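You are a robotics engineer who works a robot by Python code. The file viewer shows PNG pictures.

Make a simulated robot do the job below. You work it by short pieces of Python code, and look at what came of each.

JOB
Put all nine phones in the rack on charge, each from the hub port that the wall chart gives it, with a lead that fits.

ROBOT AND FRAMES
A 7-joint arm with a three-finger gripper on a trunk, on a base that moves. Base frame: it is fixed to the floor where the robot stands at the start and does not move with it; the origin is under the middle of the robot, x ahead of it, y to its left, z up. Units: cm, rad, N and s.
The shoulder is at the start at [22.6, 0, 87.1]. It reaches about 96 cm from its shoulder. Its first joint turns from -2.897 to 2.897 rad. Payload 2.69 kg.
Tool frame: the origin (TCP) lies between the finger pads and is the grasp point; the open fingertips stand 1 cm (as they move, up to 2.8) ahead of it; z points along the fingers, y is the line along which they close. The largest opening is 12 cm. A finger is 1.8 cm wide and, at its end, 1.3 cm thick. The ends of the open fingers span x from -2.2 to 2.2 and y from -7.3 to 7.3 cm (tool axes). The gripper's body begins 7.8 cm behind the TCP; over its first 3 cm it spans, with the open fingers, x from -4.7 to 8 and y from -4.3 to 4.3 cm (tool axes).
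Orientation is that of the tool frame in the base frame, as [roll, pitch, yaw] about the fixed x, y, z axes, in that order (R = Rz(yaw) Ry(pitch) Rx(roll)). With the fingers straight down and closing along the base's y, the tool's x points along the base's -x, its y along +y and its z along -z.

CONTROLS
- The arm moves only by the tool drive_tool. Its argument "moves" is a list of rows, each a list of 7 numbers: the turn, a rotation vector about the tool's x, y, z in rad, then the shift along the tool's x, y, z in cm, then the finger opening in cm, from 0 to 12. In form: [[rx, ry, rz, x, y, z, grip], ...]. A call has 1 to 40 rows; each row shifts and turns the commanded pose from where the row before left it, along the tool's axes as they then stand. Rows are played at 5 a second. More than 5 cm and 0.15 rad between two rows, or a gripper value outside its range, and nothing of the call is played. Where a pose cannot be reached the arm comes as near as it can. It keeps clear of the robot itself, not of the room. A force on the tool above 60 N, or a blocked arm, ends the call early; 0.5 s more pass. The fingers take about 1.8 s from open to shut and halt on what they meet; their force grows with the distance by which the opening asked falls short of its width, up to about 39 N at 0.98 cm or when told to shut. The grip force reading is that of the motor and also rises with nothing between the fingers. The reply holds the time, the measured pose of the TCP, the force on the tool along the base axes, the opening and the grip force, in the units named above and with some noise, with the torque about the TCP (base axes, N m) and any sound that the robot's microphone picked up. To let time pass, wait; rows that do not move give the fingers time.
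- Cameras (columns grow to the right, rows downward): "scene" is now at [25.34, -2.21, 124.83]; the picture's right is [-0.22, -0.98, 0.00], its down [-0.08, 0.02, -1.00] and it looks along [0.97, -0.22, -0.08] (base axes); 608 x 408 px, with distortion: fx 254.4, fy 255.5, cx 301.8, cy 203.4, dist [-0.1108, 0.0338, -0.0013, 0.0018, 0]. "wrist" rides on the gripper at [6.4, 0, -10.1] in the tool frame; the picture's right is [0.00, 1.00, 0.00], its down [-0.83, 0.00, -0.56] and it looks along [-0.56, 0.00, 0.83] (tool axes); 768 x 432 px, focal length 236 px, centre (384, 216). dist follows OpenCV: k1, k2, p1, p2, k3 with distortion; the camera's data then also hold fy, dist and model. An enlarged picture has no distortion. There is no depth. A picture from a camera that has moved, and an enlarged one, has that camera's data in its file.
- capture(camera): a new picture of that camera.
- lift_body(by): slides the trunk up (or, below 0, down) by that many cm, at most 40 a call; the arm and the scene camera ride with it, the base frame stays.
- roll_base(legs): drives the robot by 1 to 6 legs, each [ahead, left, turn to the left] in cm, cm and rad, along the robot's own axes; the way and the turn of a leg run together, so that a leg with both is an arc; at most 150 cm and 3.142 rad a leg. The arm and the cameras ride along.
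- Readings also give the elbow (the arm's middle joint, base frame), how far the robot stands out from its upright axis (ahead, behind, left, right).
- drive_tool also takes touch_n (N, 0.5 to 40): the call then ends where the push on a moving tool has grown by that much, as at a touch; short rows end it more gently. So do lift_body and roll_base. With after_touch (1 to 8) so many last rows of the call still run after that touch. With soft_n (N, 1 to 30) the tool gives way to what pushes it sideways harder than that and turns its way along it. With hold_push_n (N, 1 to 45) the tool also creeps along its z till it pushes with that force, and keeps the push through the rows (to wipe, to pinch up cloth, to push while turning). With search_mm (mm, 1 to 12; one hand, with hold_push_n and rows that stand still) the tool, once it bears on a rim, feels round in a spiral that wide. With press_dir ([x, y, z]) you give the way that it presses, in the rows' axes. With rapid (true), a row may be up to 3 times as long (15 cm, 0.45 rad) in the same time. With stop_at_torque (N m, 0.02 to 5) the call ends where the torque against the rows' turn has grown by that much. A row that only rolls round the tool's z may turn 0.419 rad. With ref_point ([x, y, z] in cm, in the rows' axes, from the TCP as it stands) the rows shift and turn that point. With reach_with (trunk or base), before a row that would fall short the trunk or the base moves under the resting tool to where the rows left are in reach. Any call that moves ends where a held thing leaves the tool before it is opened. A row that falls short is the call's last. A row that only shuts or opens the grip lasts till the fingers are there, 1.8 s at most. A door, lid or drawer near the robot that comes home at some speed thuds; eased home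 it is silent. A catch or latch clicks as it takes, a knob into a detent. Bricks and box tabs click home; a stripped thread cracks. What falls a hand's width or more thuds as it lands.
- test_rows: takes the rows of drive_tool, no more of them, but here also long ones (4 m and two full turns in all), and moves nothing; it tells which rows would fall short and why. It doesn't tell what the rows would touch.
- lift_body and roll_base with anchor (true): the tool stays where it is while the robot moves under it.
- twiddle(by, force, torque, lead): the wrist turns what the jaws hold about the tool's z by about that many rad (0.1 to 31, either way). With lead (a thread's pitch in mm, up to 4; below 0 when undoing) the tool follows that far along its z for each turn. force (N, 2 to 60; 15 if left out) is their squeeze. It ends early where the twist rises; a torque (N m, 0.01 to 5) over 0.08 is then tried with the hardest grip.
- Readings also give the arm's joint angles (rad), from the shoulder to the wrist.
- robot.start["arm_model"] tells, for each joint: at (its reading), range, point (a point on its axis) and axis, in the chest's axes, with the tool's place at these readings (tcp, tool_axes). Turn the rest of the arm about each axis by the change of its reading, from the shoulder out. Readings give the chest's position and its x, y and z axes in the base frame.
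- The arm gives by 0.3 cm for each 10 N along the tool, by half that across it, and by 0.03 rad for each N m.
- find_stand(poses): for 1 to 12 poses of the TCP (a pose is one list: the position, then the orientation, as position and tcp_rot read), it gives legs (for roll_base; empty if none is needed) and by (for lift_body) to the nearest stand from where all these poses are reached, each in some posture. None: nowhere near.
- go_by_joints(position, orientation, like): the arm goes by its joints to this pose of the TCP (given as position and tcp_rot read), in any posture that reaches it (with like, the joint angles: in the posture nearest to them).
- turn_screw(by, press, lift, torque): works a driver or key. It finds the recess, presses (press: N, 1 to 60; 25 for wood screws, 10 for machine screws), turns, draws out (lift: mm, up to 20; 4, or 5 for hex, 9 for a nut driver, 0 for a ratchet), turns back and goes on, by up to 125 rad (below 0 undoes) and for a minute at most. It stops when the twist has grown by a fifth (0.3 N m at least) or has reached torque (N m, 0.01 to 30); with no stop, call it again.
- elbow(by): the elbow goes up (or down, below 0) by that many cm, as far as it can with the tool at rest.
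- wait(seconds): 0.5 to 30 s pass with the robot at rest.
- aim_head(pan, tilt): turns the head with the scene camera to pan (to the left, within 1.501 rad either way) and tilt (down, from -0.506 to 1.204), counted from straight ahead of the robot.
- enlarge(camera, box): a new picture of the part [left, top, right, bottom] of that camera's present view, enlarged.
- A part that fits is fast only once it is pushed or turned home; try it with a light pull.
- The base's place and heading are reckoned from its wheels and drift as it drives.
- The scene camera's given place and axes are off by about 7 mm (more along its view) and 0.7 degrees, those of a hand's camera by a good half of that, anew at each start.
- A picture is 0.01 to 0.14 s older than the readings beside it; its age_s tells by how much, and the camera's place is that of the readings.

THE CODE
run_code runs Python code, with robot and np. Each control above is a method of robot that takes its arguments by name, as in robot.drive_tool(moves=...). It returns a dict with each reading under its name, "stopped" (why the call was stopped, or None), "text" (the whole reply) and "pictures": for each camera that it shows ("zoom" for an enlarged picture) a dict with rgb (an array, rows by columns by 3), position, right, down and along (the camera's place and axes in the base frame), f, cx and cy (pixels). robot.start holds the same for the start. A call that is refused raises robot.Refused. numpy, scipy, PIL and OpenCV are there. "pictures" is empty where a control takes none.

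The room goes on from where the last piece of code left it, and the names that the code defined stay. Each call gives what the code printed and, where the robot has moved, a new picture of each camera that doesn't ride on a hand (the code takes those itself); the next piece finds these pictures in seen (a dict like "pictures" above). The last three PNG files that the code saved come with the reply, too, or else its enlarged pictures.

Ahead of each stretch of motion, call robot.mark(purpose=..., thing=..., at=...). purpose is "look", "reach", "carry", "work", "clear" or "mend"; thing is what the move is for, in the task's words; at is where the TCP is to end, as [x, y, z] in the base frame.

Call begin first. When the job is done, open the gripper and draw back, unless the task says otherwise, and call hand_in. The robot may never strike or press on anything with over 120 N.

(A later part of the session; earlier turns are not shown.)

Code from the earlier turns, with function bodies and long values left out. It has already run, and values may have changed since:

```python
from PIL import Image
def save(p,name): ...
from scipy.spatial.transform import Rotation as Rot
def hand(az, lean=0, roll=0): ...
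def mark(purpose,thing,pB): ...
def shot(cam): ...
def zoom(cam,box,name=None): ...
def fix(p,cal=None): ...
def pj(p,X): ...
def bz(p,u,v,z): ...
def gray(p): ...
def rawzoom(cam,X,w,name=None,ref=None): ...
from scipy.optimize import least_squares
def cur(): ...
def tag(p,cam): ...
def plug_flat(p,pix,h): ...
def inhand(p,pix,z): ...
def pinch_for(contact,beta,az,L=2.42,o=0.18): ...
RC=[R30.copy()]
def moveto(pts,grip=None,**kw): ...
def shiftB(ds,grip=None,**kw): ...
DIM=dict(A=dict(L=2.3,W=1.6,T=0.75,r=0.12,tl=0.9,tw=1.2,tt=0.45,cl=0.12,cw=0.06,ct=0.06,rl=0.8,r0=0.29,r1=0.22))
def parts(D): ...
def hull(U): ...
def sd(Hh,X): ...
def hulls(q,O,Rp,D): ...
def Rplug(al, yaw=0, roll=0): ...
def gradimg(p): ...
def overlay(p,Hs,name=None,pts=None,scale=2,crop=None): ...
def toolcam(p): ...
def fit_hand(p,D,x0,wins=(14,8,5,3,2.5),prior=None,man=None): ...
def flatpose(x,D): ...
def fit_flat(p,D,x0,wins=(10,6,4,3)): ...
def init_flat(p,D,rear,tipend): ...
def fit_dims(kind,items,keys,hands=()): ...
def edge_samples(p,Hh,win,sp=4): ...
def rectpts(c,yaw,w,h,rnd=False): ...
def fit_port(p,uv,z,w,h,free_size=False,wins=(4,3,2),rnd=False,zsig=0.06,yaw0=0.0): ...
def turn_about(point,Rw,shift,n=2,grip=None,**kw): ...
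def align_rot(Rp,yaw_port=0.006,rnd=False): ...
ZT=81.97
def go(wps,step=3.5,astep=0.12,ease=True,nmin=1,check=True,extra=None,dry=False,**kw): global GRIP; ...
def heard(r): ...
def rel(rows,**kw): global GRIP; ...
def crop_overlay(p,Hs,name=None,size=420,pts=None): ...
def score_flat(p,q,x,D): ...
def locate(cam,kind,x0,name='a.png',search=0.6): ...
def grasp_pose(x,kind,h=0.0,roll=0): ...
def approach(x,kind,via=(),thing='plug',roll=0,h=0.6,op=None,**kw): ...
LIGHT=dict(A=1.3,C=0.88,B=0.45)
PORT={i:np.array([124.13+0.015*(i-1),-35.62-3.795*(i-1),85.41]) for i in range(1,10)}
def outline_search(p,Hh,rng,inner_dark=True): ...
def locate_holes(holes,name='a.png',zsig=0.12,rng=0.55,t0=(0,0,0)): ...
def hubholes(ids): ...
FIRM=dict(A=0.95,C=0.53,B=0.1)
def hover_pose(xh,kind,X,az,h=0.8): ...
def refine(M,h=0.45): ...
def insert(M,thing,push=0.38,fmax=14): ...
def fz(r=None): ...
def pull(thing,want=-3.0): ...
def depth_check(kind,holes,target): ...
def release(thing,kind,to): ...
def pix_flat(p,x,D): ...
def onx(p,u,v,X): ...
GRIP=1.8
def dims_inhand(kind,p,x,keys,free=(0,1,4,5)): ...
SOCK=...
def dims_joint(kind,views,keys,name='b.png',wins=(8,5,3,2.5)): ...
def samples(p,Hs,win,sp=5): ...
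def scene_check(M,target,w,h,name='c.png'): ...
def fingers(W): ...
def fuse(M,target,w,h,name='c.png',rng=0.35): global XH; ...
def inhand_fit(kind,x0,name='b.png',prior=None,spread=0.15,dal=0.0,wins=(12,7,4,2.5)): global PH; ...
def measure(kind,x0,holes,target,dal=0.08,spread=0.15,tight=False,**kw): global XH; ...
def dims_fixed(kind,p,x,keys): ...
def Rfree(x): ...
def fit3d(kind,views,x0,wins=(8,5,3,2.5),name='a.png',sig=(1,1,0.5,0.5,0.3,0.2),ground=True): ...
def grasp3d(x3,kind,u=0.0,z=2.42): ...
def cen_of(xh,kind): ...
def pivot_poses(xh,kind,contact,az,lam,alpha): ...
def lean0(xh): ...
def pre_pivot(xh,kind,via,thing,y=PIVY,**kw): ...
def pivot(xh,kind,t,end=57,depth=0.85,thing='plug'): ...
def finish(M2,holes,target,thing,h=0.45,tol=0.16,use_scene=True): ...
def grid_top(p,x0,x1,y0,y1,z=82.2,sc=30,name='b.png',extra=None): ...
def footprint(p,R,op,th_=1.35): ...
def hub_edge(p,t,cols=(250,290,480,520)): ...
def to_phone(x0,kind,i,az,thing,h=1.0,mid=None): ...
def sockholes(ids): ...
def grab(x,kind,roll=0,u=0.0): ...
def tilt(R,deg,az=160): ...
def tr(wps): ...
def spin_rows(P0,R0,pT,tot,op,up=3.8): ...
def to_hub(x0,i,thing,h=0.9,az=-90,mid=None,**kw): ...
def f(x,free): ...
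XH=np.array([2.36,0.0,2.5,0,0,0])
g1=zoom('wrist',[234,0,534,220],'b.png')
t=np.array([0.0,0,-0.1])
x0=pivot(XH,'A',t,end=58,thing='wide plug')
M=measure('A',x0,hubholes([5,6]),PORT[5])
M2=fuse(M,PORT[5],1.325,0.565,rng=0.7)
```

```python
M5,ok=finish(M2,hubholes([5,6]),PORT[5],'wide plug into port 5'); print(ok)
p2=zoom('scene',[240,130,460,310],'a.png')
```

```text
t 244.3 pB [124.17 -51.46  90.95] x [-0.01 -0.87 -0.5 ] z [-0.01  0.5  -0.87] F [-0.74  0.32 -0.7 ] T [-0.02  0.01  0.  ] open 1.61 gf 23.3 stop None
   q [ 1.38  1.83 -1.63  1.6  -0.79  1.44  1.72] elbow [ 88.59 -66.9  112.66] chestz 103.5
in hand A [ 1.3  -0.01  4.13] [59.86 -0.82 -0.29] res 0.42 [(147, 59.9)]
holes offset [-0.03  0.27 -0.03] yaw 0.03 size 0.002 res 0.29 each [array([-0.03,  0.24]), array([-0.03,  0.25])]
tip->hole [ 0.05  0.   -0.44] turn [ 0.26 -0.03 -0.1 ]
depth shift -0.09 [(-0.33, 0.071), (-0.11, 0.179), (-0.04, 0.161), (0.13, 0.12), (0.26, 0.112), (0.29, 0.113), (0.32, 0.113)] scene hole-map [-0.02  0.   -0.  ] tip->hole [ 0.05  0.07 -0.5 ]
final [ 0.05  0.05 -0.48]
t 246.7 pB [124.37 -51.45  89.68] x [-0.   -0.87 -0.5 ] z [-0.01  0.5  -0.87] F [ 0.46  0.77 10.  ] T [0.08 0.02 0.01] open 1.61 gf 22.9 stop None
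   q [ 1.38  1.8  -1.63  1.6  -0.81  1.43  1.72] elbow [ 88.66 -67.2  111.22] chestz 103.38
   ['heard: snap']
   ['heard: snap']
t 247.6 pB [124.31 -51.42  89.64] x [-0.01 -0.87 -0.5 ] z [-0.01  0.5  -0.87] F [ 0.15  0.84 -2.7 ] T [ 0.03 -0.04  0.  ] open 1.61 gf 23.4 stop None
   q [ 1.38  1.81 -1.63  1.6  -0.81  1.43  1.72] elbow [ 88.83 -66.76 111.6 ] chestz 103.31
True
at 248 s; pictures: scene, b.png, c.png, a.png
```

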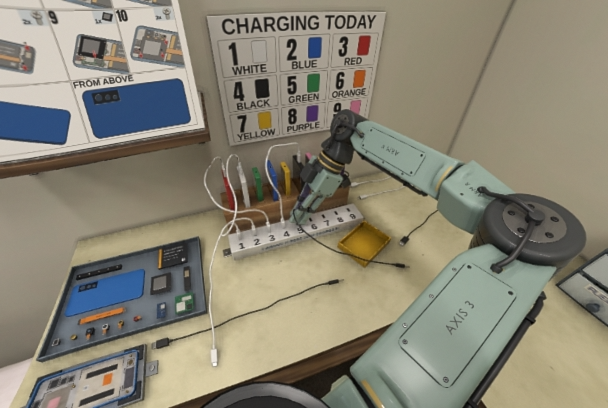

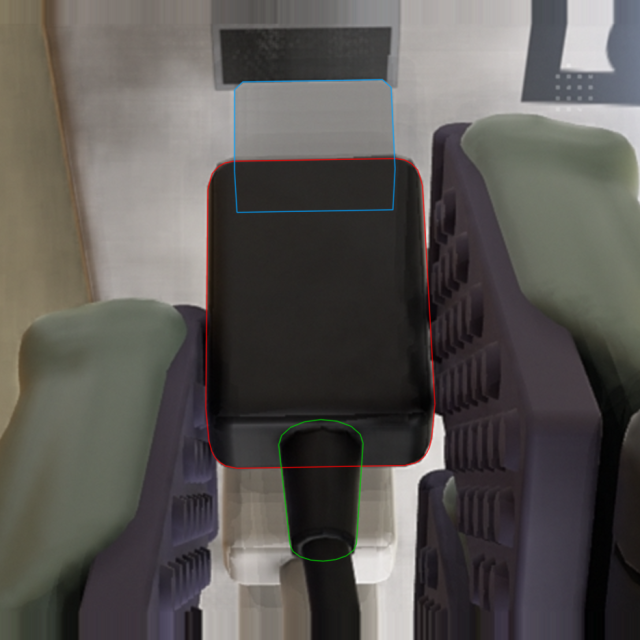

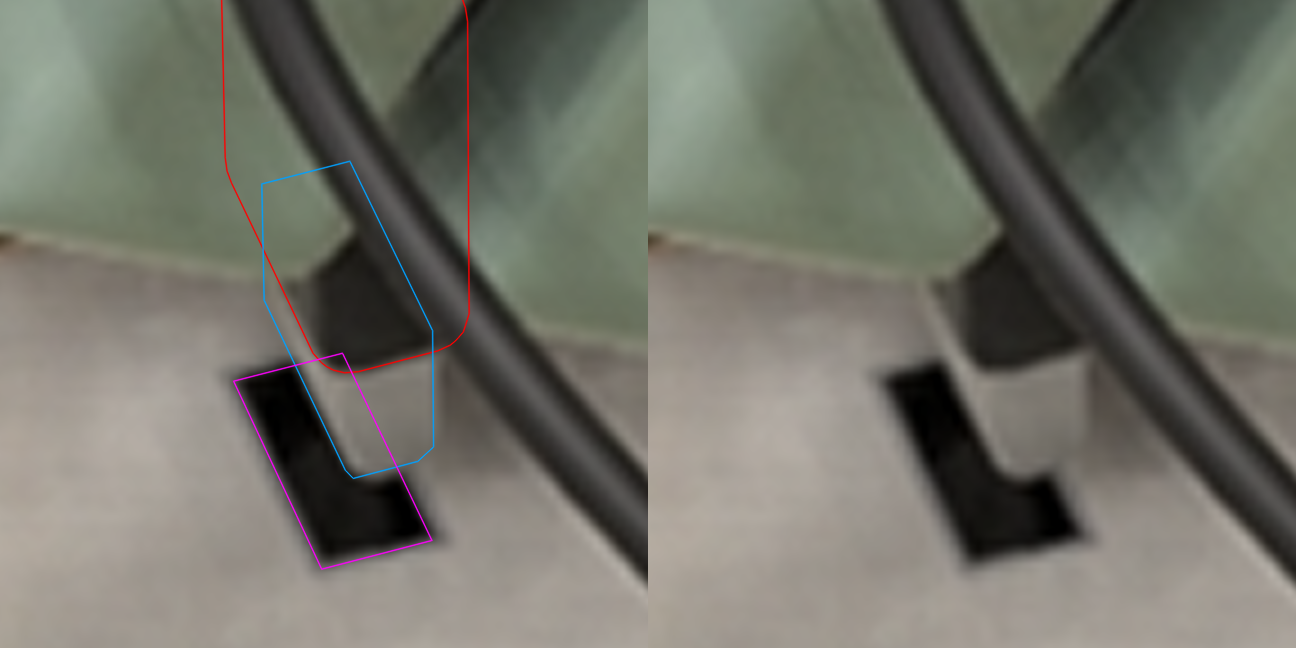

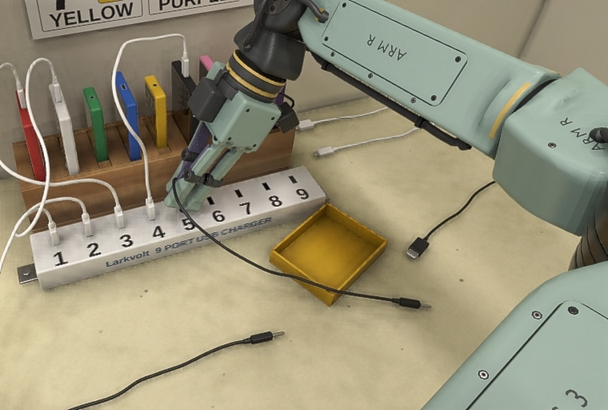

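```python
s=shot('scene'); X=bz(p2,412,303,ZT+0.4); print(X)
p=rawzoom('scene',X+[1.5,1.5,0],100,'b.png',ref=s)
x0=init_flat(p2,DIM['B'],(391,300),(431,307)); print(x0,np.degrees(x0[2]))
xw,pp=locate('scene','B',x0,'a.png',search=0.5)
x3=fit3d('B',[(pp,np.zeros(3))],[xw[0],xw[1],ZT+0.4,xw[2],0.1,0],name='c.png')
print([bz(p2,*u,83.8).round(1) for u in [(271,251),(335,294),(386,241),(328,204)]])
```

```text
[104.92 -71.12  82.37]
[np.float64(104.49849550742051), np.float64(-71.66781316145861), np.float64(-2.121687904813579)] -121.5637623897724
scene B [104.51 -71.85] -120.9 res 0.23 scores [61, 61, 61, 61, 61, 61, 61]
3d [104.52 -71.78  82.37] [-112.94   10.87   -5.49] 0.1
[array([115.7, -59. ,  83.8]), array([108. , -62.9,  83.8]), array([112.5, -72.5,  83.8]), array([120.1, -69.1,  83.8])]
at 248 s; pictures: b.png, a.png, c.png
```

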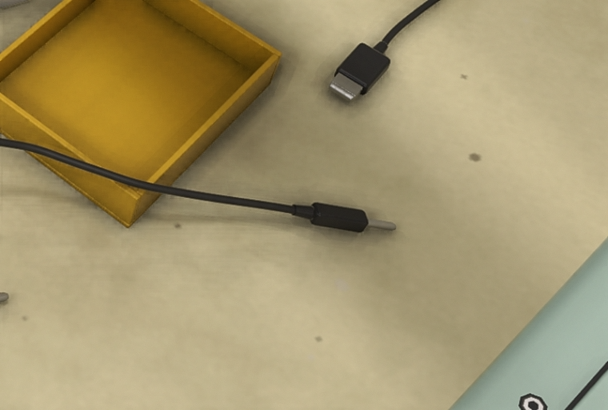

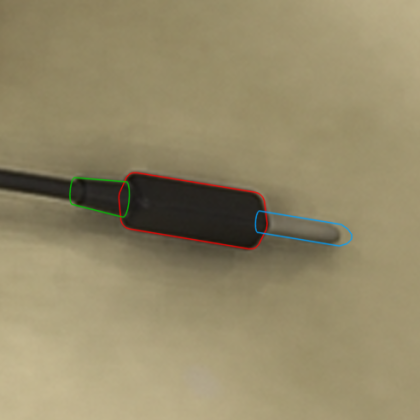

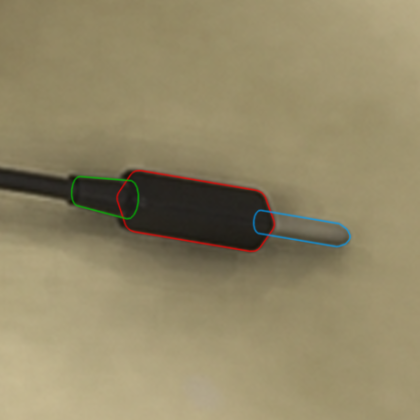

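```python
def approach3(x3,kind,via,thing,h=0.7,op=None,u=0.0,**kw):
    p,R=grasp3d(x3,kind,u); p[2]=max(p[2],ZT+2.85); mark('reach',thing,p); op=op or DIM[kind]['W']+1.6
    go(list(via)+[(p+[0,0,h+4.2],R,op),(p+[0,0,h],R,op)],**kw)
def look3(x3,kind,wins=(16,10,6,4,3),scene=None,name='a.png',**kw):
    w=shot('wrist'); pw=rawzoom('wrist',x3[:3]-Rfree(x3)[:,0]*1.0,190,ref=w); global PW; PW=pw
    x=fit3d(kind,[(pw,np.zeros(3))]+([(scene,np.zeros(3))] if scene else []),x3,wins=wins,name=name,**kw)
    P1,R1=cur(); print('in tool',R1.T@(x[:3]-P1),'pinch',R1.T@(x[:3]-Rfree(x)[:,0]*(DIM[kind]['L']-0.4)-P1)); return x
via=release('wide plug in port 5','A',[121,-59,96])
approach3(x3,'B',via+[([121,-59,96],hand(-95,18),2.4),([110,-67,93.5],hand(-108,3))],'barrel plug of the port 5 lead',astep=0.135)
x3b=look3(x3,'B'); save(PW,'b.png'); rawzoom('scene',x3[:3],100,'c.png');
```

```text
t 248.6 pB [124.27 -51.49  89.78] x [-0.01 -0.87 -0.5 ] z [-0.01  0.5  -0.87] F [ 0.04 -0.14 -0.3 ] T [-0.04  0.05 -0.02] open 2.92 gf 0.1 stop None
   q [ 1.38  1.81 -1.63  1.6  -0.81  1.43  1.72] elbow [ 88.83 -66.76 111.6 ] chestz 103.32
rows 13 sim [ 1.92  2.04 -1.73  1.97 -1.18  1.26  1.92] (1.3, 'body', 'phones', 0) | every row is in reach
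t 251.7 pB [105.26 -69.67  85.75] x [-0.39 -0.92 -0.  ] z [-0.  0. -1.] F [-0.02  0.36 -0.4 ] T [-0.   -0.02  0.03] open 2.4 gf 0.0 stop None
   q [ 1.93  1.83 -1.59  1.97 -1.34  1.46  1.99] elbow [ 69.44 -66.79 112.58] chestz 103.56
3d [104.6  -71.65  82.39] [-113.35   11.73   -1.52] 0.84
in tool [ 2.09 -0.18  3.36] pinch [ 0.33 -0.19  2.99]
at 252 s; pictures: scene, a.png, b.png, c.png
```

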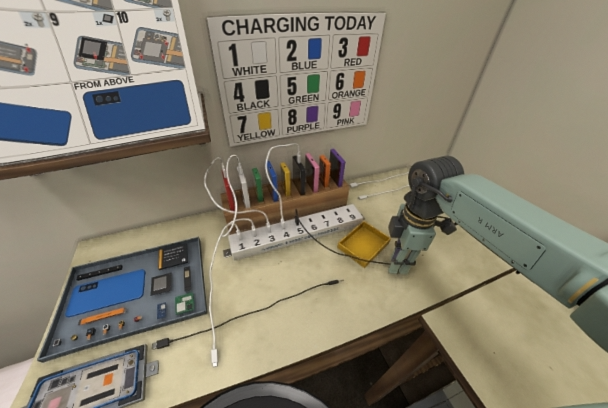

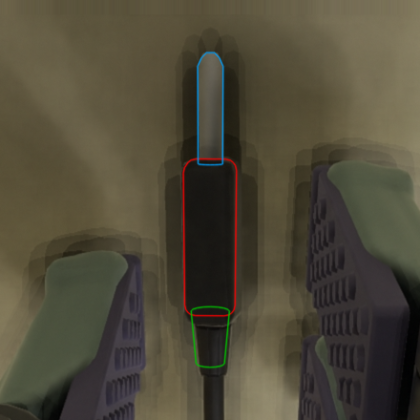

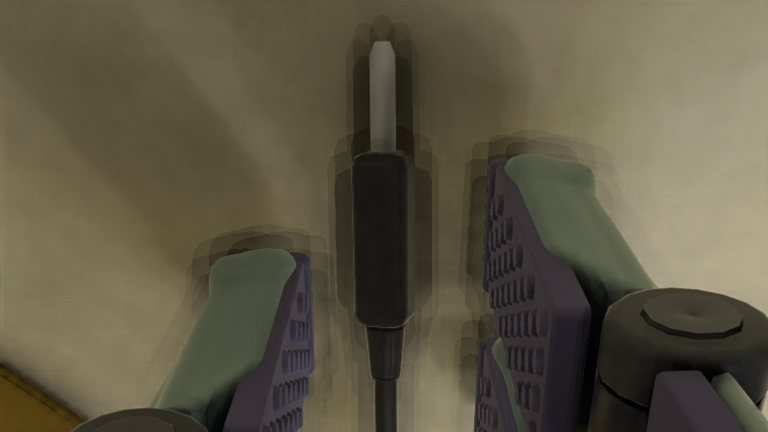

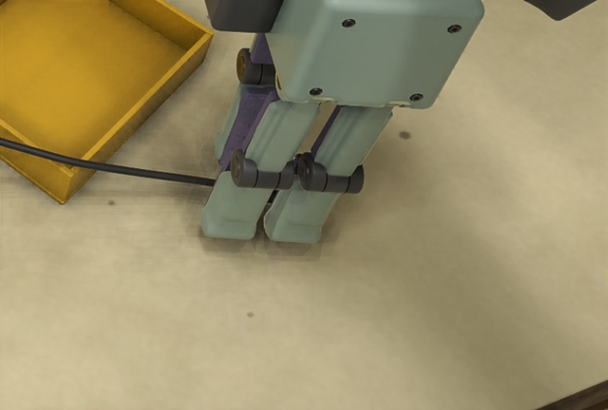

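```python
Image.fromarray(np.clip(PW['rgb'][20:420,324:444].astype(float)**0.7*7,0,255).astype(np.uint8)).resize((420,1400),Image.LANCZOS).save('b.png')
def fitdims(views,x0,D0,free,wins=(4,3,2.5)):
    x=np.r_[x0,0,0,[D0[k] for k in free]]; xp=x.copy(); Q=[fix(p) for p in views]
    def mk(x):
        D=dict(D0); D.update(zip(free,x[8:])); D['T']=D['W']; D['tt']=D['tw']; return D
    for win in wins:
        D=mk(x); offs=lambda x,p:(np.r_[x[6:8],0] if p['cam']=='scene' else 0)
        SS=[samples(p,hulls(q,x[:3]+offs(x,p),Rfree(x),D),win*(1 if p['cam']=='wrist' else 0.6),sp=4 if p['cam']=='wrist' else 2) for p,q in zip(views,Q)]
        def res(x):
            D=mk(x); allv=np.vstack(list(parts(D).values())); o=[(x-xp)/np.r_[1,1,.5,.5,.3,.1,.3,.3,[0.3]*len(free)],[((x[:3]+allv@Rfree(x).T)[:,2].min()-ZT)/0.02]]
            for p,q,S in zip(views,Q,SS): Hs=hulls(q,x[:3]+offs(x,p),Rfree(x),D); o+=[sd(Hs[k],X)*w for k,X,w in S]
            return np.concatenate(o)
        s=least_squares(res,x,loss='soft_l1',f_scale=0.7,x_scale=0.01); x=s.x
    D=mk(x); print(x[:3],np.degrees(x[3:6]),x[6:8],{k:round(D[k],3) for k in free},np.median(np.abs(s.fun)))
    Image.fromarray(np.hstack([crop_overlay(p,hulls(q,x[:3]+offs(x,p),Rfree(x),D),size=700) for p,q in zip(views,Q)])).save('a.png'); return x[:6],D
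D0=dict(DIM['B']); D0['L']=2.37
x3c,DB=fitdims([PW,pp],x3b+[0.0,0,0,0,0,0],D0,['L','W','tl','tw','r0','r1'])
```

```text
[104.61 -71.64  82.4 ] [-113.41   10.11   -1.51] [-0.1  -0.12] {'L': np.float64(2.331), 'W': np.float64(0.739), 'tl': np.float64(1.416), 'tw': np.float64(0.342), 'r0': np.float64(0.291), 'r1': np.float64(0.216)} 0.4238237701622398
at 252 s; pictures: b.png, a.png
```

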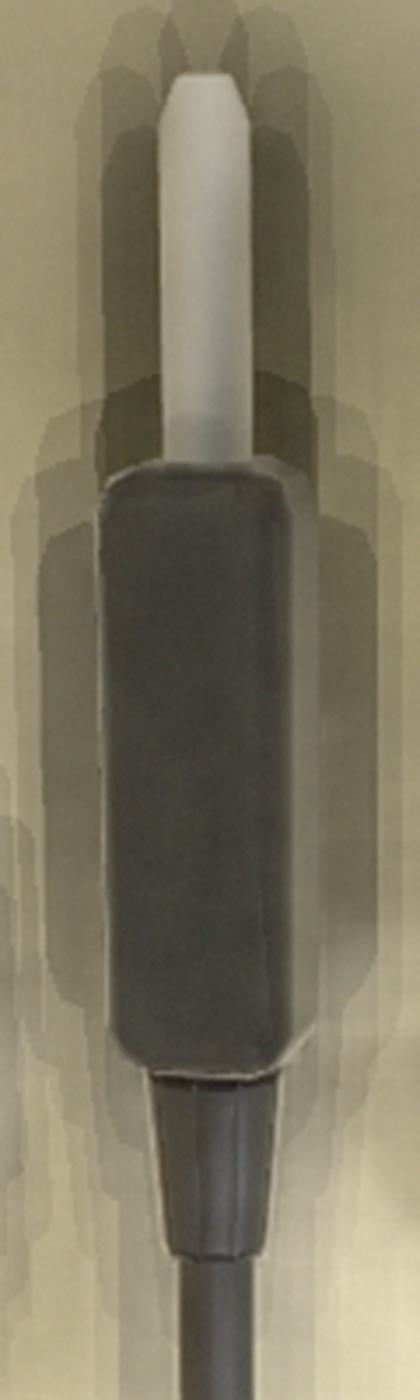

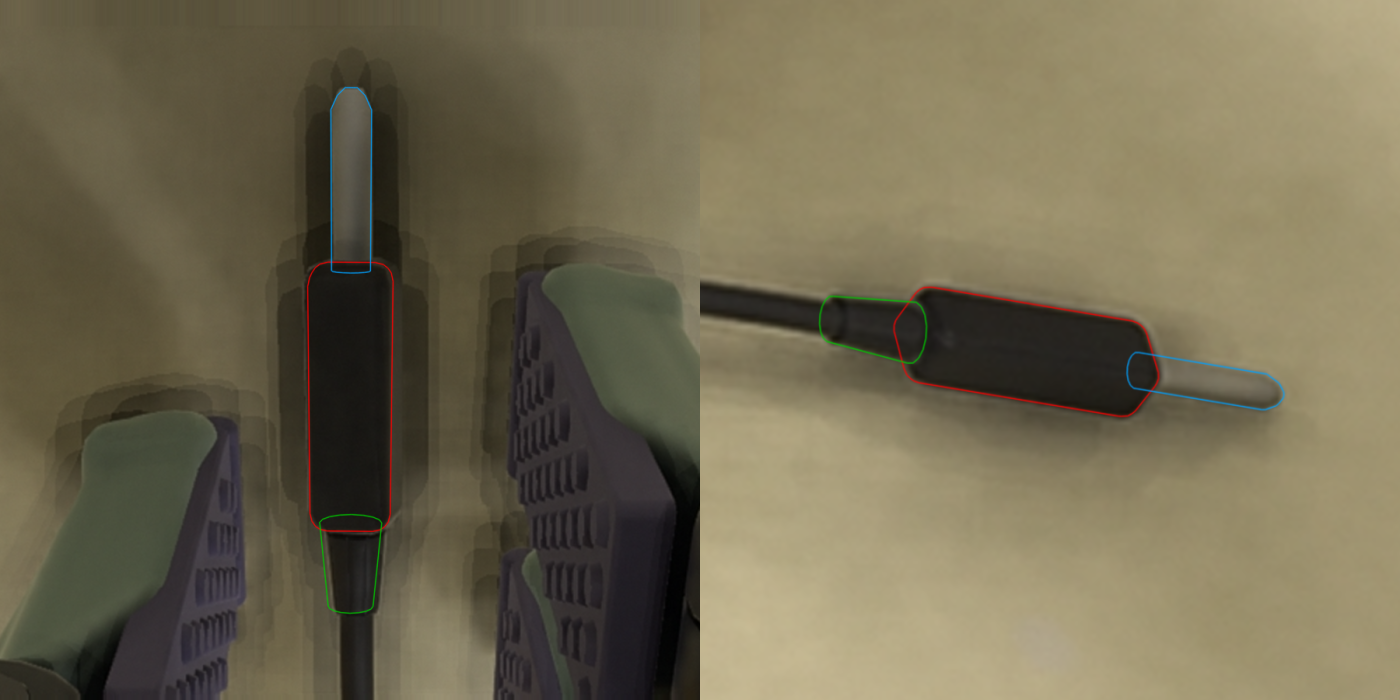

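```python
DIM['B'].update(L=2.37,W=0.76,T=0.76,tl=1.4,tw=0.35,cl=0.2,cw=0.085)
def grab3(x3,kind,u=0.0,z=2.42):
    p,R=grasp3d(x3,kind,u,z); p[2]=max(p[2],ZT+2.9); P0,R0=cur(); d=R0.T@(p-P0); op=GRIP
    ez=Rot.from_matrix(R0.T@R).as_rotvec()*[0,0,1]; ez=ez*(np.abs(ez)>0.012); n=max(2,int(np.ceil(np.linalg.norm(ez)/0.1))); print('corr',d,np.degrees(ez))
    RC[0]=RC[0]@Rot.from_rotvec(ez).as_matrix()
    rel([[*(ez/n),*(d/n),op]]*n+[[0,0,0,0,0,0,(op+LIGHT[kind])/2],[0,0,0,0,0,0,LIGHT[kind]],[0,0,0,0,0,0,LIGHT[kind]]])
    xh=np.r_[R.T@(x3[:3]-p),x3[4],0,0]; xh[1]=0; print('expected',xh); return xh
xe=grab3(x3c,'B')
XH=inhand_fit('B',xe,dal=0.06,prior=[0.3,0.06,0.1,0.05,0.03,0.02])
```

```text
corr [-0.27 -0.19  0.58] [0. 0. 0.]
t 253.4 pB [105.56 -69.41  85.34] x [-0.39 -0.92 -0.  ] z [-0.  0. -1.] F [-0.29 -0.29  0.2 ] T [-0.    0.01  0.  ] open 0.81 gf 11.3 stop None
   q [ 1.93  1.82 -1.6   1.98 -1.35  1.45  2.  ] elbow [ 69.87 -66.9  112.26] chestz 103.56
expected [2.34 0.   2.77 0.18 0.   0.  ]
in hand B [2.43 0.02 2.96] [ 7.3  -0.14 -2.05] res 0.26 [(130, 7.3), (130, 7.1), (129, 6.3), (129, 6.9), (129, 5.4), (127, 4.9)]
at 253 s; pictures: scene, b.png
```

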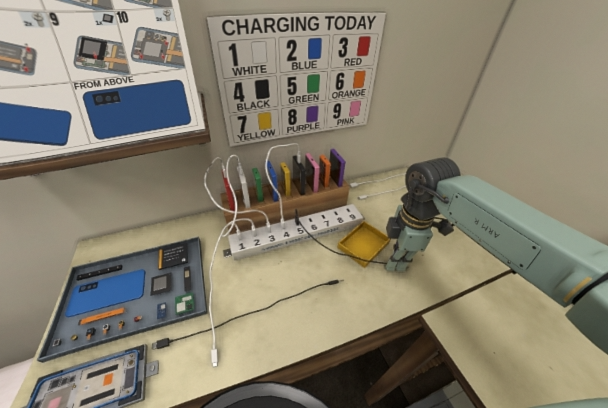

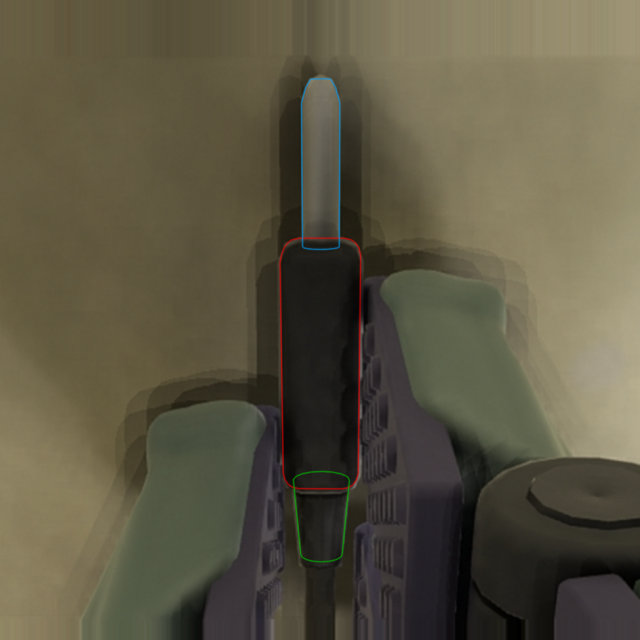

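```python
Image.fromarray(np.clip(PH['rgb'][:,324:444].astype(float)**0.7*7,0,255).astype(np.uint8)).resize((420,1512),Image.LANCZOS).save('b.png'); print(PH['f'],PH['cx'],PH['cy'])
P0,R0=cur(); ps=rawzoom('scene',P0-[0,0,2.5],100,'a.png')
```

```text
994.3 379.8 486.1
at 253 s; pictures: b.png, a.png
```

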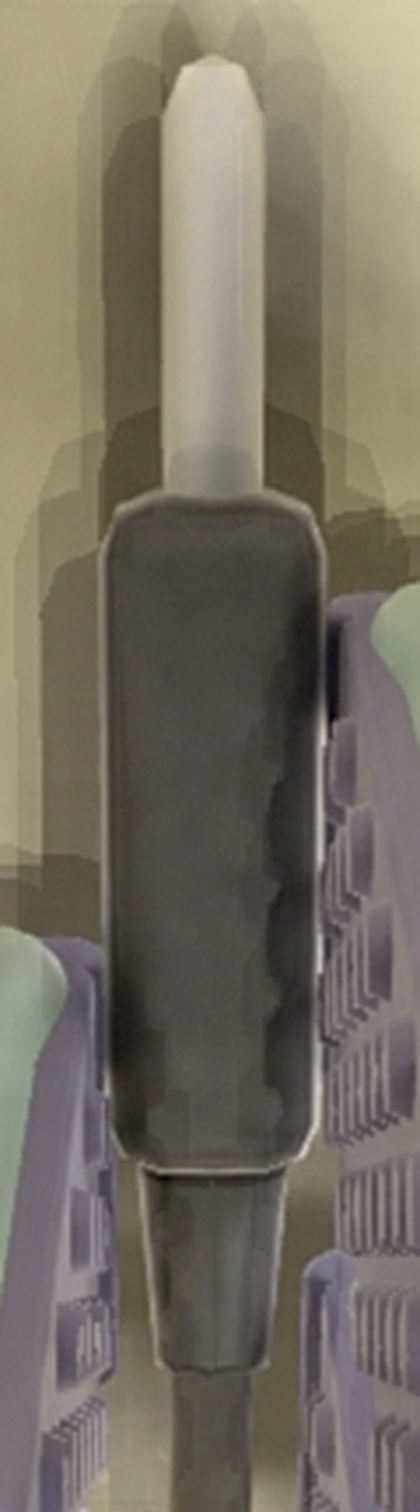

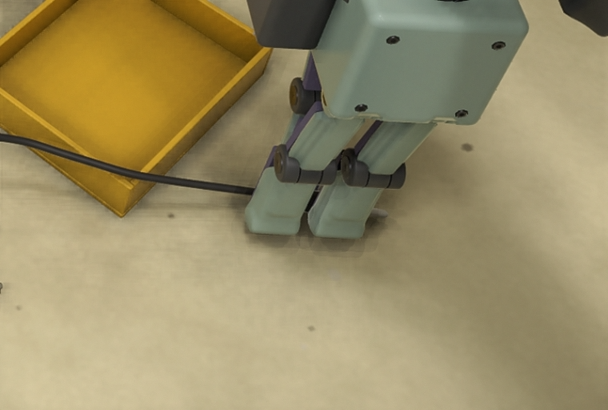

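```python
man=[('body',101,570),('body',327,570),('body',104,850),('body',324,850),('body',110,1100),('body',320,1100),('body',150,1170),('body',280,1171),('body',160,490),('body',265,490),('tip',213,54),('tip',162,130),('tip',265,130),('tip',162,450),('tip',264,450),('tip',180,70),('tip',246,70),('rel',143,1220),('rel',284,1220),('rel',157,1360),('rel',270,1360),('rel',213,1377)]
man=[(k,324+(x+0.5)/3.5-0.5,(y+0.5)/3.5-0.5) for k,x,y in man]; q=toolcam(PH); D0=dict(DIM['B']); D0.update(r0=0.297,r1=0.227,r=0.2)
def f(x,zfix=None):
    D=dict(D0); D.update(W=x[5],T=x[5],tl=x[6],tw=x[7],tt=x[7],L=x[8],cw=x[9])
    Hs=hulls(q,x[:3],Rplug(x[3],x[4],0),D); return D,Hs,np.r_[[sd(Hs[k],np.array([[u,v]]))[0] for k,u,v in man],(x[8]-2.37)/0.01]
for zf in (2.7,2.9,3.1):
    s=least_squares(lambda x:np.r_[f(x)[2],(x[2]-zf)/0.005],[2.43,0,2.9,0.15,0,0.8,1.4,0.35,2.37,0.08],x_scale=0.01); print(zf,s.x.round(3),np.degrees(s.x[3]).round(1),np.sqrt((s.fun**2).mean()).round(2))
    if zf==2.9: D,Hs,_=f(s.x); crop_overlay(PH,Hs,'a.png',size=800)
```

```text
2.7 [ 2.51  0.02  2.7   0.15 -0.    0.79  1.4   0.35  2.37  0.1 ] 8.9 0.23
2.9 [ 2.46  0.02  2.9   0.2  -0.    0.8   1.42  0.36  2.38  0.1 ] 11.6 0.52
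3.1 [2.4  0.02 3.1  0.32 0.   0.8  1.45 0.36 2.38 0.09] 18.3 0.76
at 253 s; pictures: a.png
```

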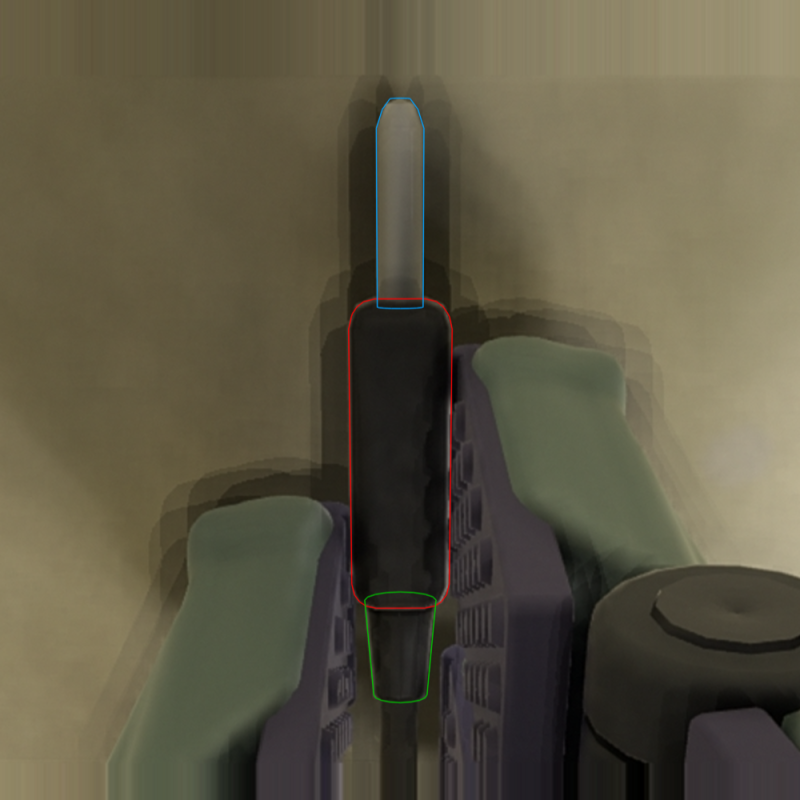

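```python
DIM['B'].update(L=2.37,W=0.785,T=0.785,tl=1.4,tw=0.35,tt=0.35,cl=0.2,cw=0.095,r=0.2,r0=0.297,r1=0.227); LIGHT['B']=0.5; FIRM['B']=0.15
XH=np.array([2.5,0.02,2.75,np.radians(9.5),0,0])
pre_pivot(XH,'B',[([105.8,-68,89.5],hand(-105)),([108.5,-60,92],hand(-65,2)),([113,-55,91.2],hand(-20,6))],'barrel plug to the green phone',y=-54.0)
g1=zoom('wrist',[234,0,534,220],'b.png')
for i in (6,7): print(i,pj(g1,PORT[i]-[0.66,0,0]))
t=hub_edge(g1,np.array([0,0,-0.1]),cols=(200,250,480,520)); print(t)
XHb=inhand_fit('B',XH,name='c.png',dal=0.06,prior=[0.3,0.06,0.1,0.05,0.03,0.02])
```

```text
rows 20 sim [ 1.43  1.73 -1.48  1.92 -1.31  1.74  0.5 ] (3.1, 'body', 'phones', 19) | every row is in reach
t 257.9 pB [116.67 -54.13  87.7 ] x [ 0.99 -0.   -0.16] z [-0.16  0.   -0.99] F [-0.38  0.34 -0.3 ] T [-0.02 -0.03  0.01] open 0.81 gf 11.8 stop None
   q [ 1.44  1.78 -1.52  1.92 -1.28  1.69  0.48] elbow [ 86.76 -67.28 111.41] chestz 103.53
6 [412.12  21.53]
7 [624.51  19.79]
edge X [120.37 120.39 120.4  120.4 ] expected 120.47
[-0.02  0.   -0.1 ]
in hand B [2.38 0.02 3.15] [12.01  0.04 -2.08] res 0.39 [(105, 12.0), (105, 11.4), (103, 9.4), (103, 8.6), (102, 7.7), (102, 9.9)]
at 258 s; pictures: scene, b.png, c.png
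```

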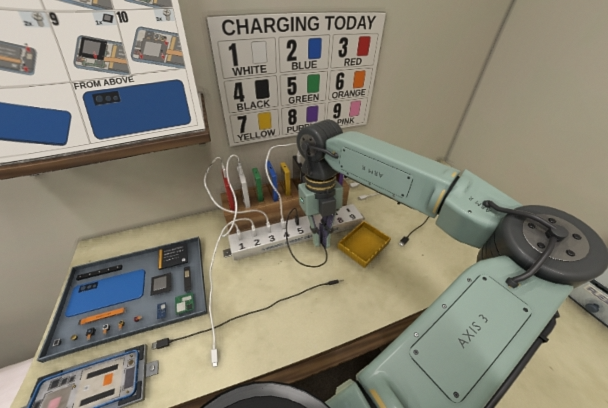

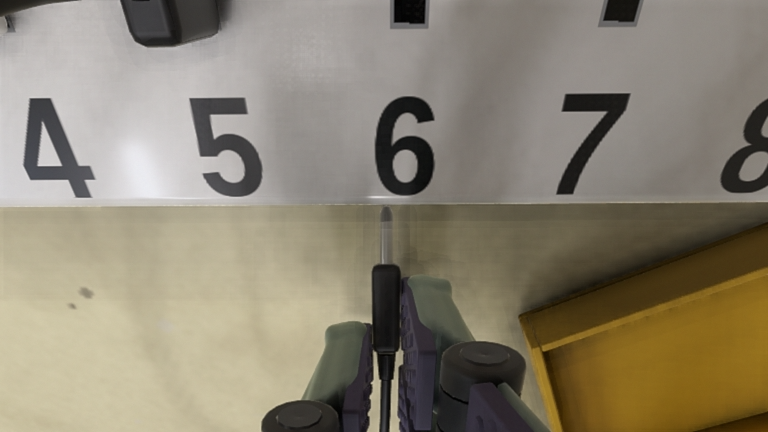

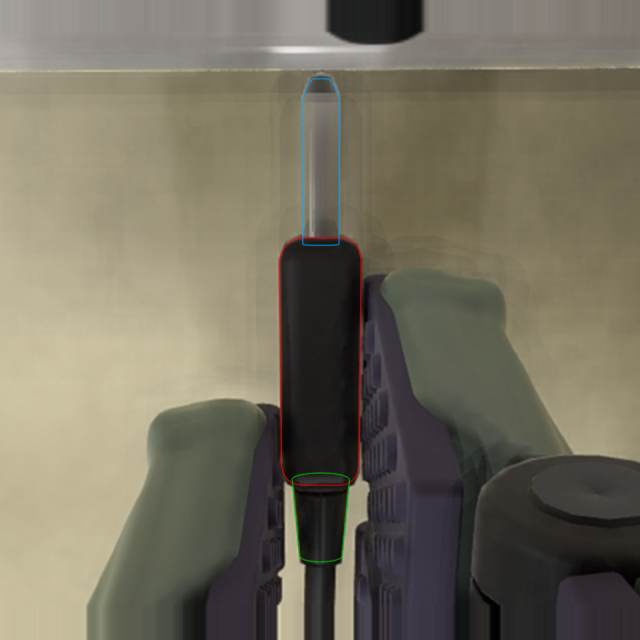

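```python
t=np.array([-0.03,0,-0.1])
x0=pivot(XH,'B',t,end=66,thing='barrel plug'); print(x0)
XHb=inhand_fit('B',x0,name='c.png',dal=0.08)
Image.fromarray(np.clip(PH['rgb'][:,314:454].astype(float)**0.7*7,0,255).astype(np.uint8)).resize((420,1296),Image.LANCZOS).save('b.png')
p2=zoom('scene',[200,110,400,290],'a.png')
```

```text
t 260.0 pB [118.54 -54.24  90.01] x [ 1.   -0.   -0.03] z [-0.03 -0.   -1.  ] F [-2.71  0.33 -0.6 ] T [0.04 0.16 0.02] open 0.84 gf 12.3 stop None
   q [ 1.46  1.79 -1.46  1.93 -1.31  1.63  0.48] elbow [ 86.12 -67.66 111.78] chestz 103.53
[1.28 0.02 4.25 1.15 0.   0.  ]
in hand B [1.2  0.01 4.5 ] [64.67 -0.36 -3.11] res 0.45 [(95, 64.7), (95, 65.1), (95, 65.6), (90, 70.2), (89, 70.2), (89, 70.3)]
at 260 s; pictures: scene, c.png, b.png, a.png
```

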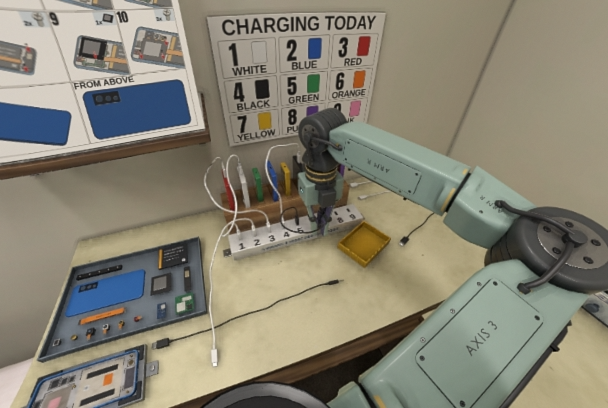

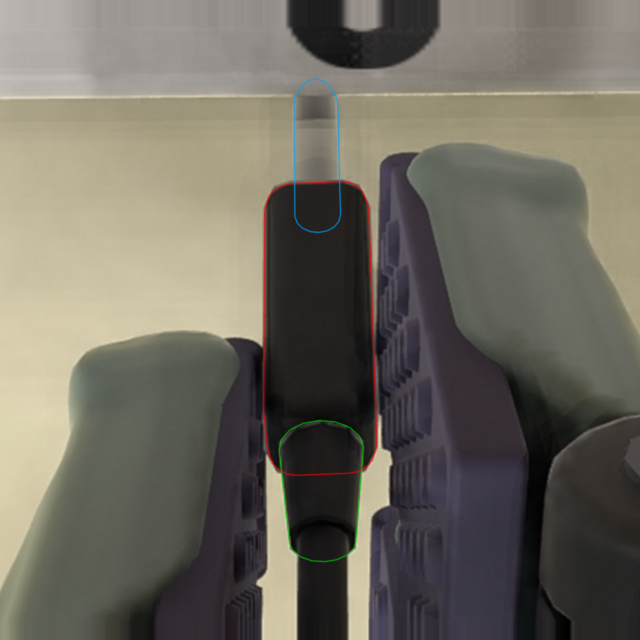

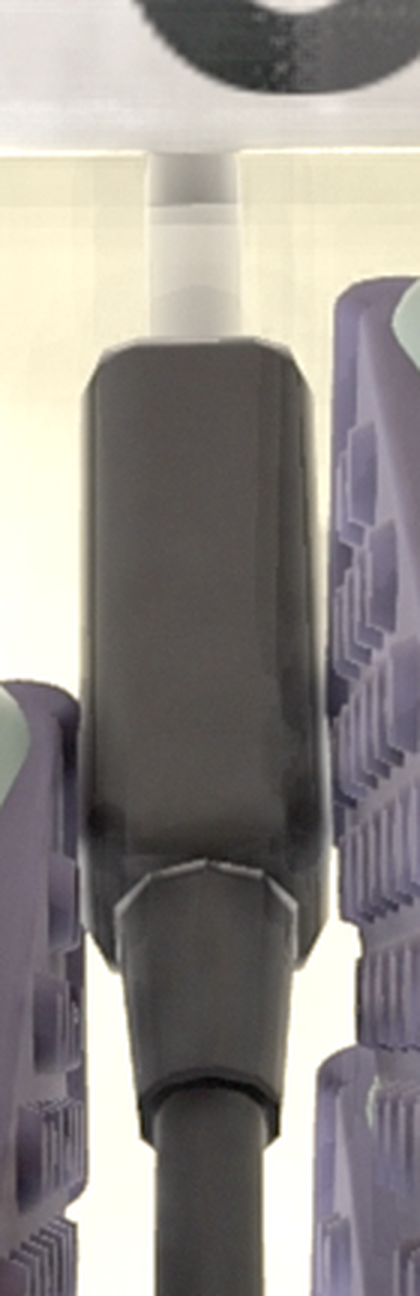

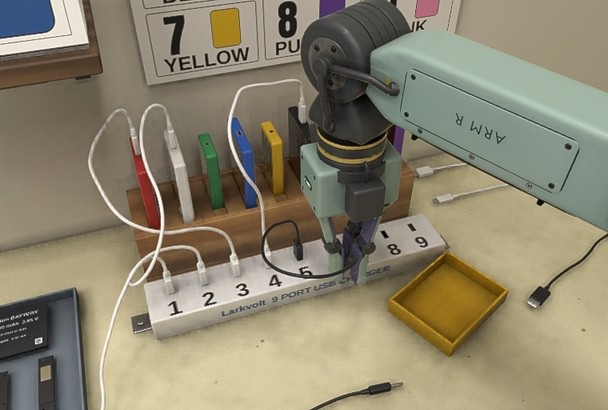

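```python
x0=np.array([1.27,0.01,4.3,np.radians(65),0,0])
p,R=hover_pose(x0,'B',SOCK[3],-90,1.0); print(p); P0,R0=cur(); mark('carry','barrel plug to the green phone',p)
go([(P0+[-0.3,0,1.8],R0),([119.5,-53.5,98.5],hand(-45,10)),([123.0,-51.5,106],hand(-86,23),FIRM['B'])])
w=shot('wrist'); save(w,'a.png'); p2=zoom('scene',[200,110,400,290],'b.png')
```

```text
[133.73 -43.87 103.94]
rows 16 sim [ 1.37  2.05 -1.44  1.49 -0.7   1.68  1.73] (5.0, 'body', 'phones', 0) | every row is in reach
t 263.7 pB [123.11 -51.47 106.06] x [ 0.07 -0.92 -0.39] z [-0.02  0.39 -0.92] F [ 0.25  1.01 -0.1 ] T [-0.02  0.   -0.01] open 0.84 gf 31.5 stop None
   q [ 1.36  2.01 -1.4   1.48 -0.74  1.7   1.76] elbow [ 88.55 -64.   119.34] chestz 103.53
at 264 s; pictures: scene, a.png, b.png
```

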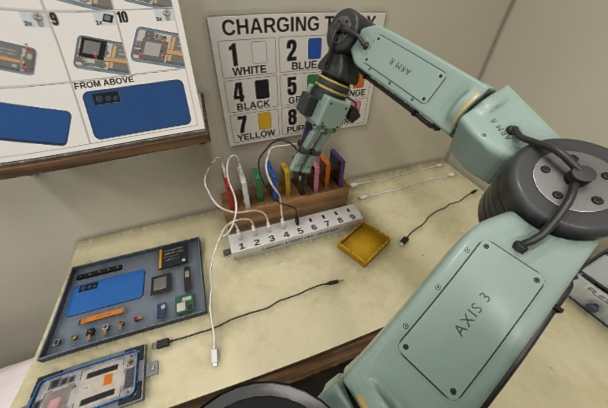

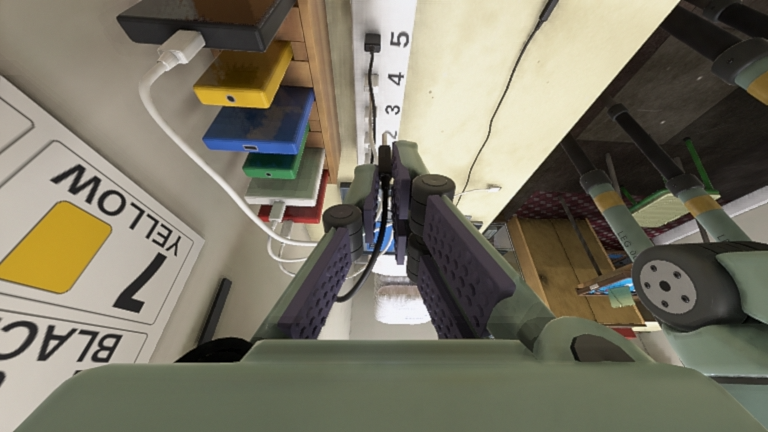

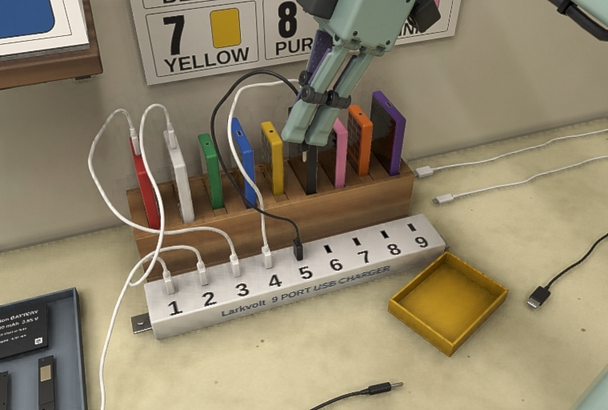

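```python
def ray(p,u,v):
    q=fix(p); a=bz(p,u,v,0.); o=q['position']; d=a-o; d/=np.linalg.norm(d)
    if d@q['along']<0: d=-d
    return o,d
def tri_curve(pa,ptsa,pb,curveb):
    cb=np.array(curveb,float); s=np.r_[0,np.cumsum(np.linalg.norm(np.diff(cb,axis=0),axis=1))]; ss=np.linspace(0,s[-1],400); C=np.c_[np.interp(ss,s,cb[:,0]),np.interp(ss,s,cb[:,1])]; out=[]
    for u in ptsa:
        o,d=ray(pa,*u); T=np.arange(3,45,0.05); U=pj(pb,o+T[:,None]*d); D=np.linalg.norm(U[:,None]-C[None],axis=2).min(1)
        loc=[i for i in range(1,len(T)-1) if D[i]<=D[i-1] and D[i]<D[i+1] and D[i]<5]
        print(u,[((o+T[i]*d).round(1).tolist(),round(D[i],1)) for i in loc])
tri_curve(w,[(160,66),(144,88),(155,115),(185,150),(225,185),(260,222),(285,241),(315,244)],p2,[(303,96),(302,88),(298,82),(288,80),(270,82),(250,85),(238,90),(232,105),(230,130),(235,160),(250,185),(260,210),(266,245)])
```

```text
Traceback (most recent call last):
  File "code146", line 2, in ray
    q=fix(p); a=bz(p,u,v,0.); o=q['position']; d=a-o; d/=np.linalg.norm(d)
  File "code33", line 12, in fix
    o,M=camT(p,cal); q={k:v for k,v in p.items()}; q['position']=o; q['right']=M[:,0]; q['down']=M[:,1]; q['along']=M[:,2]; return q
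        ~~~~^^^^^^^
  File "code33", line 10, in camT
    o,M=camB(p); return o+M@cal[:3],M@Rot.from_rotvec(cal[3:]).as_matrix()
        ~~~~^^^
  File "code33", line 4, in camB
    M=RB.T@np.stack([p['right'],p['down'],p['along']],1); return RB.T@np.array(p['position'],float),Rot.from_matrix(M).as_matrix()
                                                                                                    ~~~~~~~~~~~~~~~^^^
RecursionError: maximum recursion depth exceeded
at 264 s; pictures: none, as the robot has not moved
```

```python
import linecache,re
src=None
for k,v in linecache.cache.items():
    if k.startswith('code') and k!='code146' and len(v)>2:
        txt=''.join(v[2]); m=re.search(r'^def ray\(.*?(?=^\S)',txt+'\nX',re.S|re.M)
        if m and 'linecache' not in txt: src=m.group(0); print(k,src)
ray2=ray
if src: exec(src,globals())
def rayB(p,u,v):
    q=fix(p); a=bz(p,u,v,0.); o=q['position']; d=a-o; d/=np.linalg.norm(d)
    return o,(d if d@q['along']>0 else -d)
def tri_curve(pa,ptsa,pb,curveb):
    cb=np.array(curveb,float); s=np.r_[0,np.cumsum(np.linalg.norm(np.diff(cb,axis=0),axis=1))]; ss=np.linspace(0,s[-1],400); C=np.c_[np.interp(ss,s,cb[:,0]),np.interp(ss,s,cb[:,1])]; out=[]
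    for u in ptsa:
        o,d=rayB(pa,*u); T=np.arange(3,45,0.05); U=pj(pb,o+T[:,None]*d); D=np.linalg.norm(U[:,None]-C[None],axis=2).min(1)
        loc=[i for i in range(1,len(T)-1) if D[i]<=D[i-1] and D[i]<D[i+1] and D[i]<5]
        print(u,[((o+T[i]*d).round(1).tolist(),round(float(D[i]),1)) for i in loc])
tri_curve(w,[(160,66),(144,88),(155,115),(185,150),(225,185),(260,222),(285,241),(315,244)],p2,[(303,96),(302,88),(298,82),(288,80),(270,82),(250,85),(238,90),(232,105),(230,130),(235,160),(250,185),(260,210),(266,245)])
```

```text
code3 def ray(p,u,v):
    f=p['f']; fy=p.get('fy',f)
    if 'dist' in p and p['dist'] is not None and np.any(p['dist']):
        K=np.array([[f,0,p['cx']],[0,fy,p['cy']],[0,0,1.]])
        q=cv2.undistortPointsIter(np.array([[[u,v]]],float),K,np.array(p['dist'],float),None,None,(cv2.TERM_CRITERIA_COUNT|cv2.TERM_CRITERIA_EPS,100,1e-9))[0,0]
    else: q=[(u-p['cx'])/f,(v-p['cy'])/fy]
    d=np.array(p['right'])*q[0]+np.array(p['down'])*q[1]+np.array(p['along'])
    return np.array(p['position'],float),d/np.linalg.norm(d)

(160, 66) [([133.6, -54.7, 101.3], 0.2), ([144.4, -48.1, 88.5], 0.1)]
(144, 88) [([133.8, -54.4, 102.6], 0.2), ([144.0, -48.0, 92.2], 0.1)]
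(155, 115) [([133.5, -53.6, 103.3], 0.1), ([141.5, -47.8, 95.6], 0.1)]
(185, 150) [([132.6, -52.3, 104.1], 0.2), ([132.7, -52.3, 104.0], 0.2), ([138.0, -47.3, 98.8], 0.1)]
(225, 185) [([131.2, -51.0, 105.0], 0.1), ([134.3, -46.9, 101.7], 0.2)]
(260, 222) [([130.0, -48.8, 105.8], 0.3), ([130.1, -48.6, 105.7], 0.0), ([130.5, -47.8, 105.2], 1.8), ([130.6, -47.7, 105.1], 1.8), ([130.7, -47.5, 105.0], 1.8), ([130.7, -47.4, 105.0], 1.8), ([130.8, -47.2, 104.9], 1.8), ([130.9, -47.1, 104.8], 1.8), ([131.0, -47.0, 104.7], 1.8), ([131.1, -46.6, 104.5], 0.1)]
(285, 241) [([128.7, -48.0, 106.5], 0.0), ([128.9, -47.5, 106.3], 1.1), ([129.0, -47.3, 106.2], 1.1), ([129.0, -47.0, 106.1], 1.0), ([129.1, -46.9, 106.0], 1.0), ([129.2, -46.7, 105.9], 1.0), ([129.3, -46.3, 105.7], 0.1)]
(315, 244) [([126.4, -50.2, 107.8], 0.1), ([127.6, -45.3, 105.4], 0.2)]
at 264 s; pictures: none, as the robot has not moved
```

```python
p,R=hover_pose(x0,'B',SOCK[3],-90,1.1)
go([([124.6,-46.5,109.8],R),([129,-43.4,110.3],R),([133.3,-43.5,108.6],R),(p,R)])
M=measure('B',x0,sockholes([3,4]),SOCK[3]); M2=fuse(M,SOCK[3],0.452,0.452,rng=0.7)
```

```text
rows 9 sim [ 1.03  1.99 -1.53  1.25 -0.76  1.61  1.87] (1.8, 'wrist', 'wall', 7) | every row is in reach
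t 265.9 pB [133.64 -43.99 103.98] x [-0.   -0.91 -0.42] z [ 0.    0.42 -0.91] F [-0.47  0.39 -0.2 ] T [-0.01 -0.02  0.01] open 0.84 gf 31.1 stop None
   q [ 1.02  1.91 -1.43  1.25 -0.87  1.67  1.93] elbow [ 99.54 -60.32 116.2 ] chestz 103.59
in hand B [1.13 0.   4.71] [62.68 -0.57 -1.72] res 0.43 [(107, 62.7), (107, 62.6), (107, 62.7), (107, 62.7), (107, 62.6), (88, 59.0)]
holes offset [-0.03 -0.01  0.13] yaw -0.06 size 0.003 res 0.42 each [array([-0.01,  0.07]), array([-0.02,  0.03])]
tip->hole [ 0.03 -0.1  -0.59] turn [2.59 0.61 0.  ]
Traceback (most recent call last):
  File "code148", line 3, in <module>
    M=measure('B',x0,sockholes([3,4]),SOCK[3]); M2=fuse(M,SOCK[3],0.452,0.452,rng=0.7)
                                                   ~~~~^^^^^^^^^^^^^^^^^^^^^^^^^^^^^^^
  File "code75", line 6, in fuse
    sh,sc=outline_search(p,hull(proj(q,rectpts(target,0.004,w,h,rnd))),4)
          ~~~~~~~~~~~~~~^^^^^^^^^^^^^^^^^^^^^^^^^^^^^^^^^^^^^^^^^^^^^^^^^
  File "code60", line 4, in outline_search
    H,E,N,l=Hh; cum=np.r_[0,np.cumsum(l)]; s=np.linspace(0,cum[-1],80,endpoint=False)+0.5; i=np.searchsorted(cum,s)-1; X=H[i]+E[i]*((s-cum[i])/l[i])[:,None]; n=N[i]
                                                                                                                         ~^^^
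IndexError: index 32 is out of bounds for axis 0 with size 32
at 266 s; pictures: scene, b.png, a.png
```

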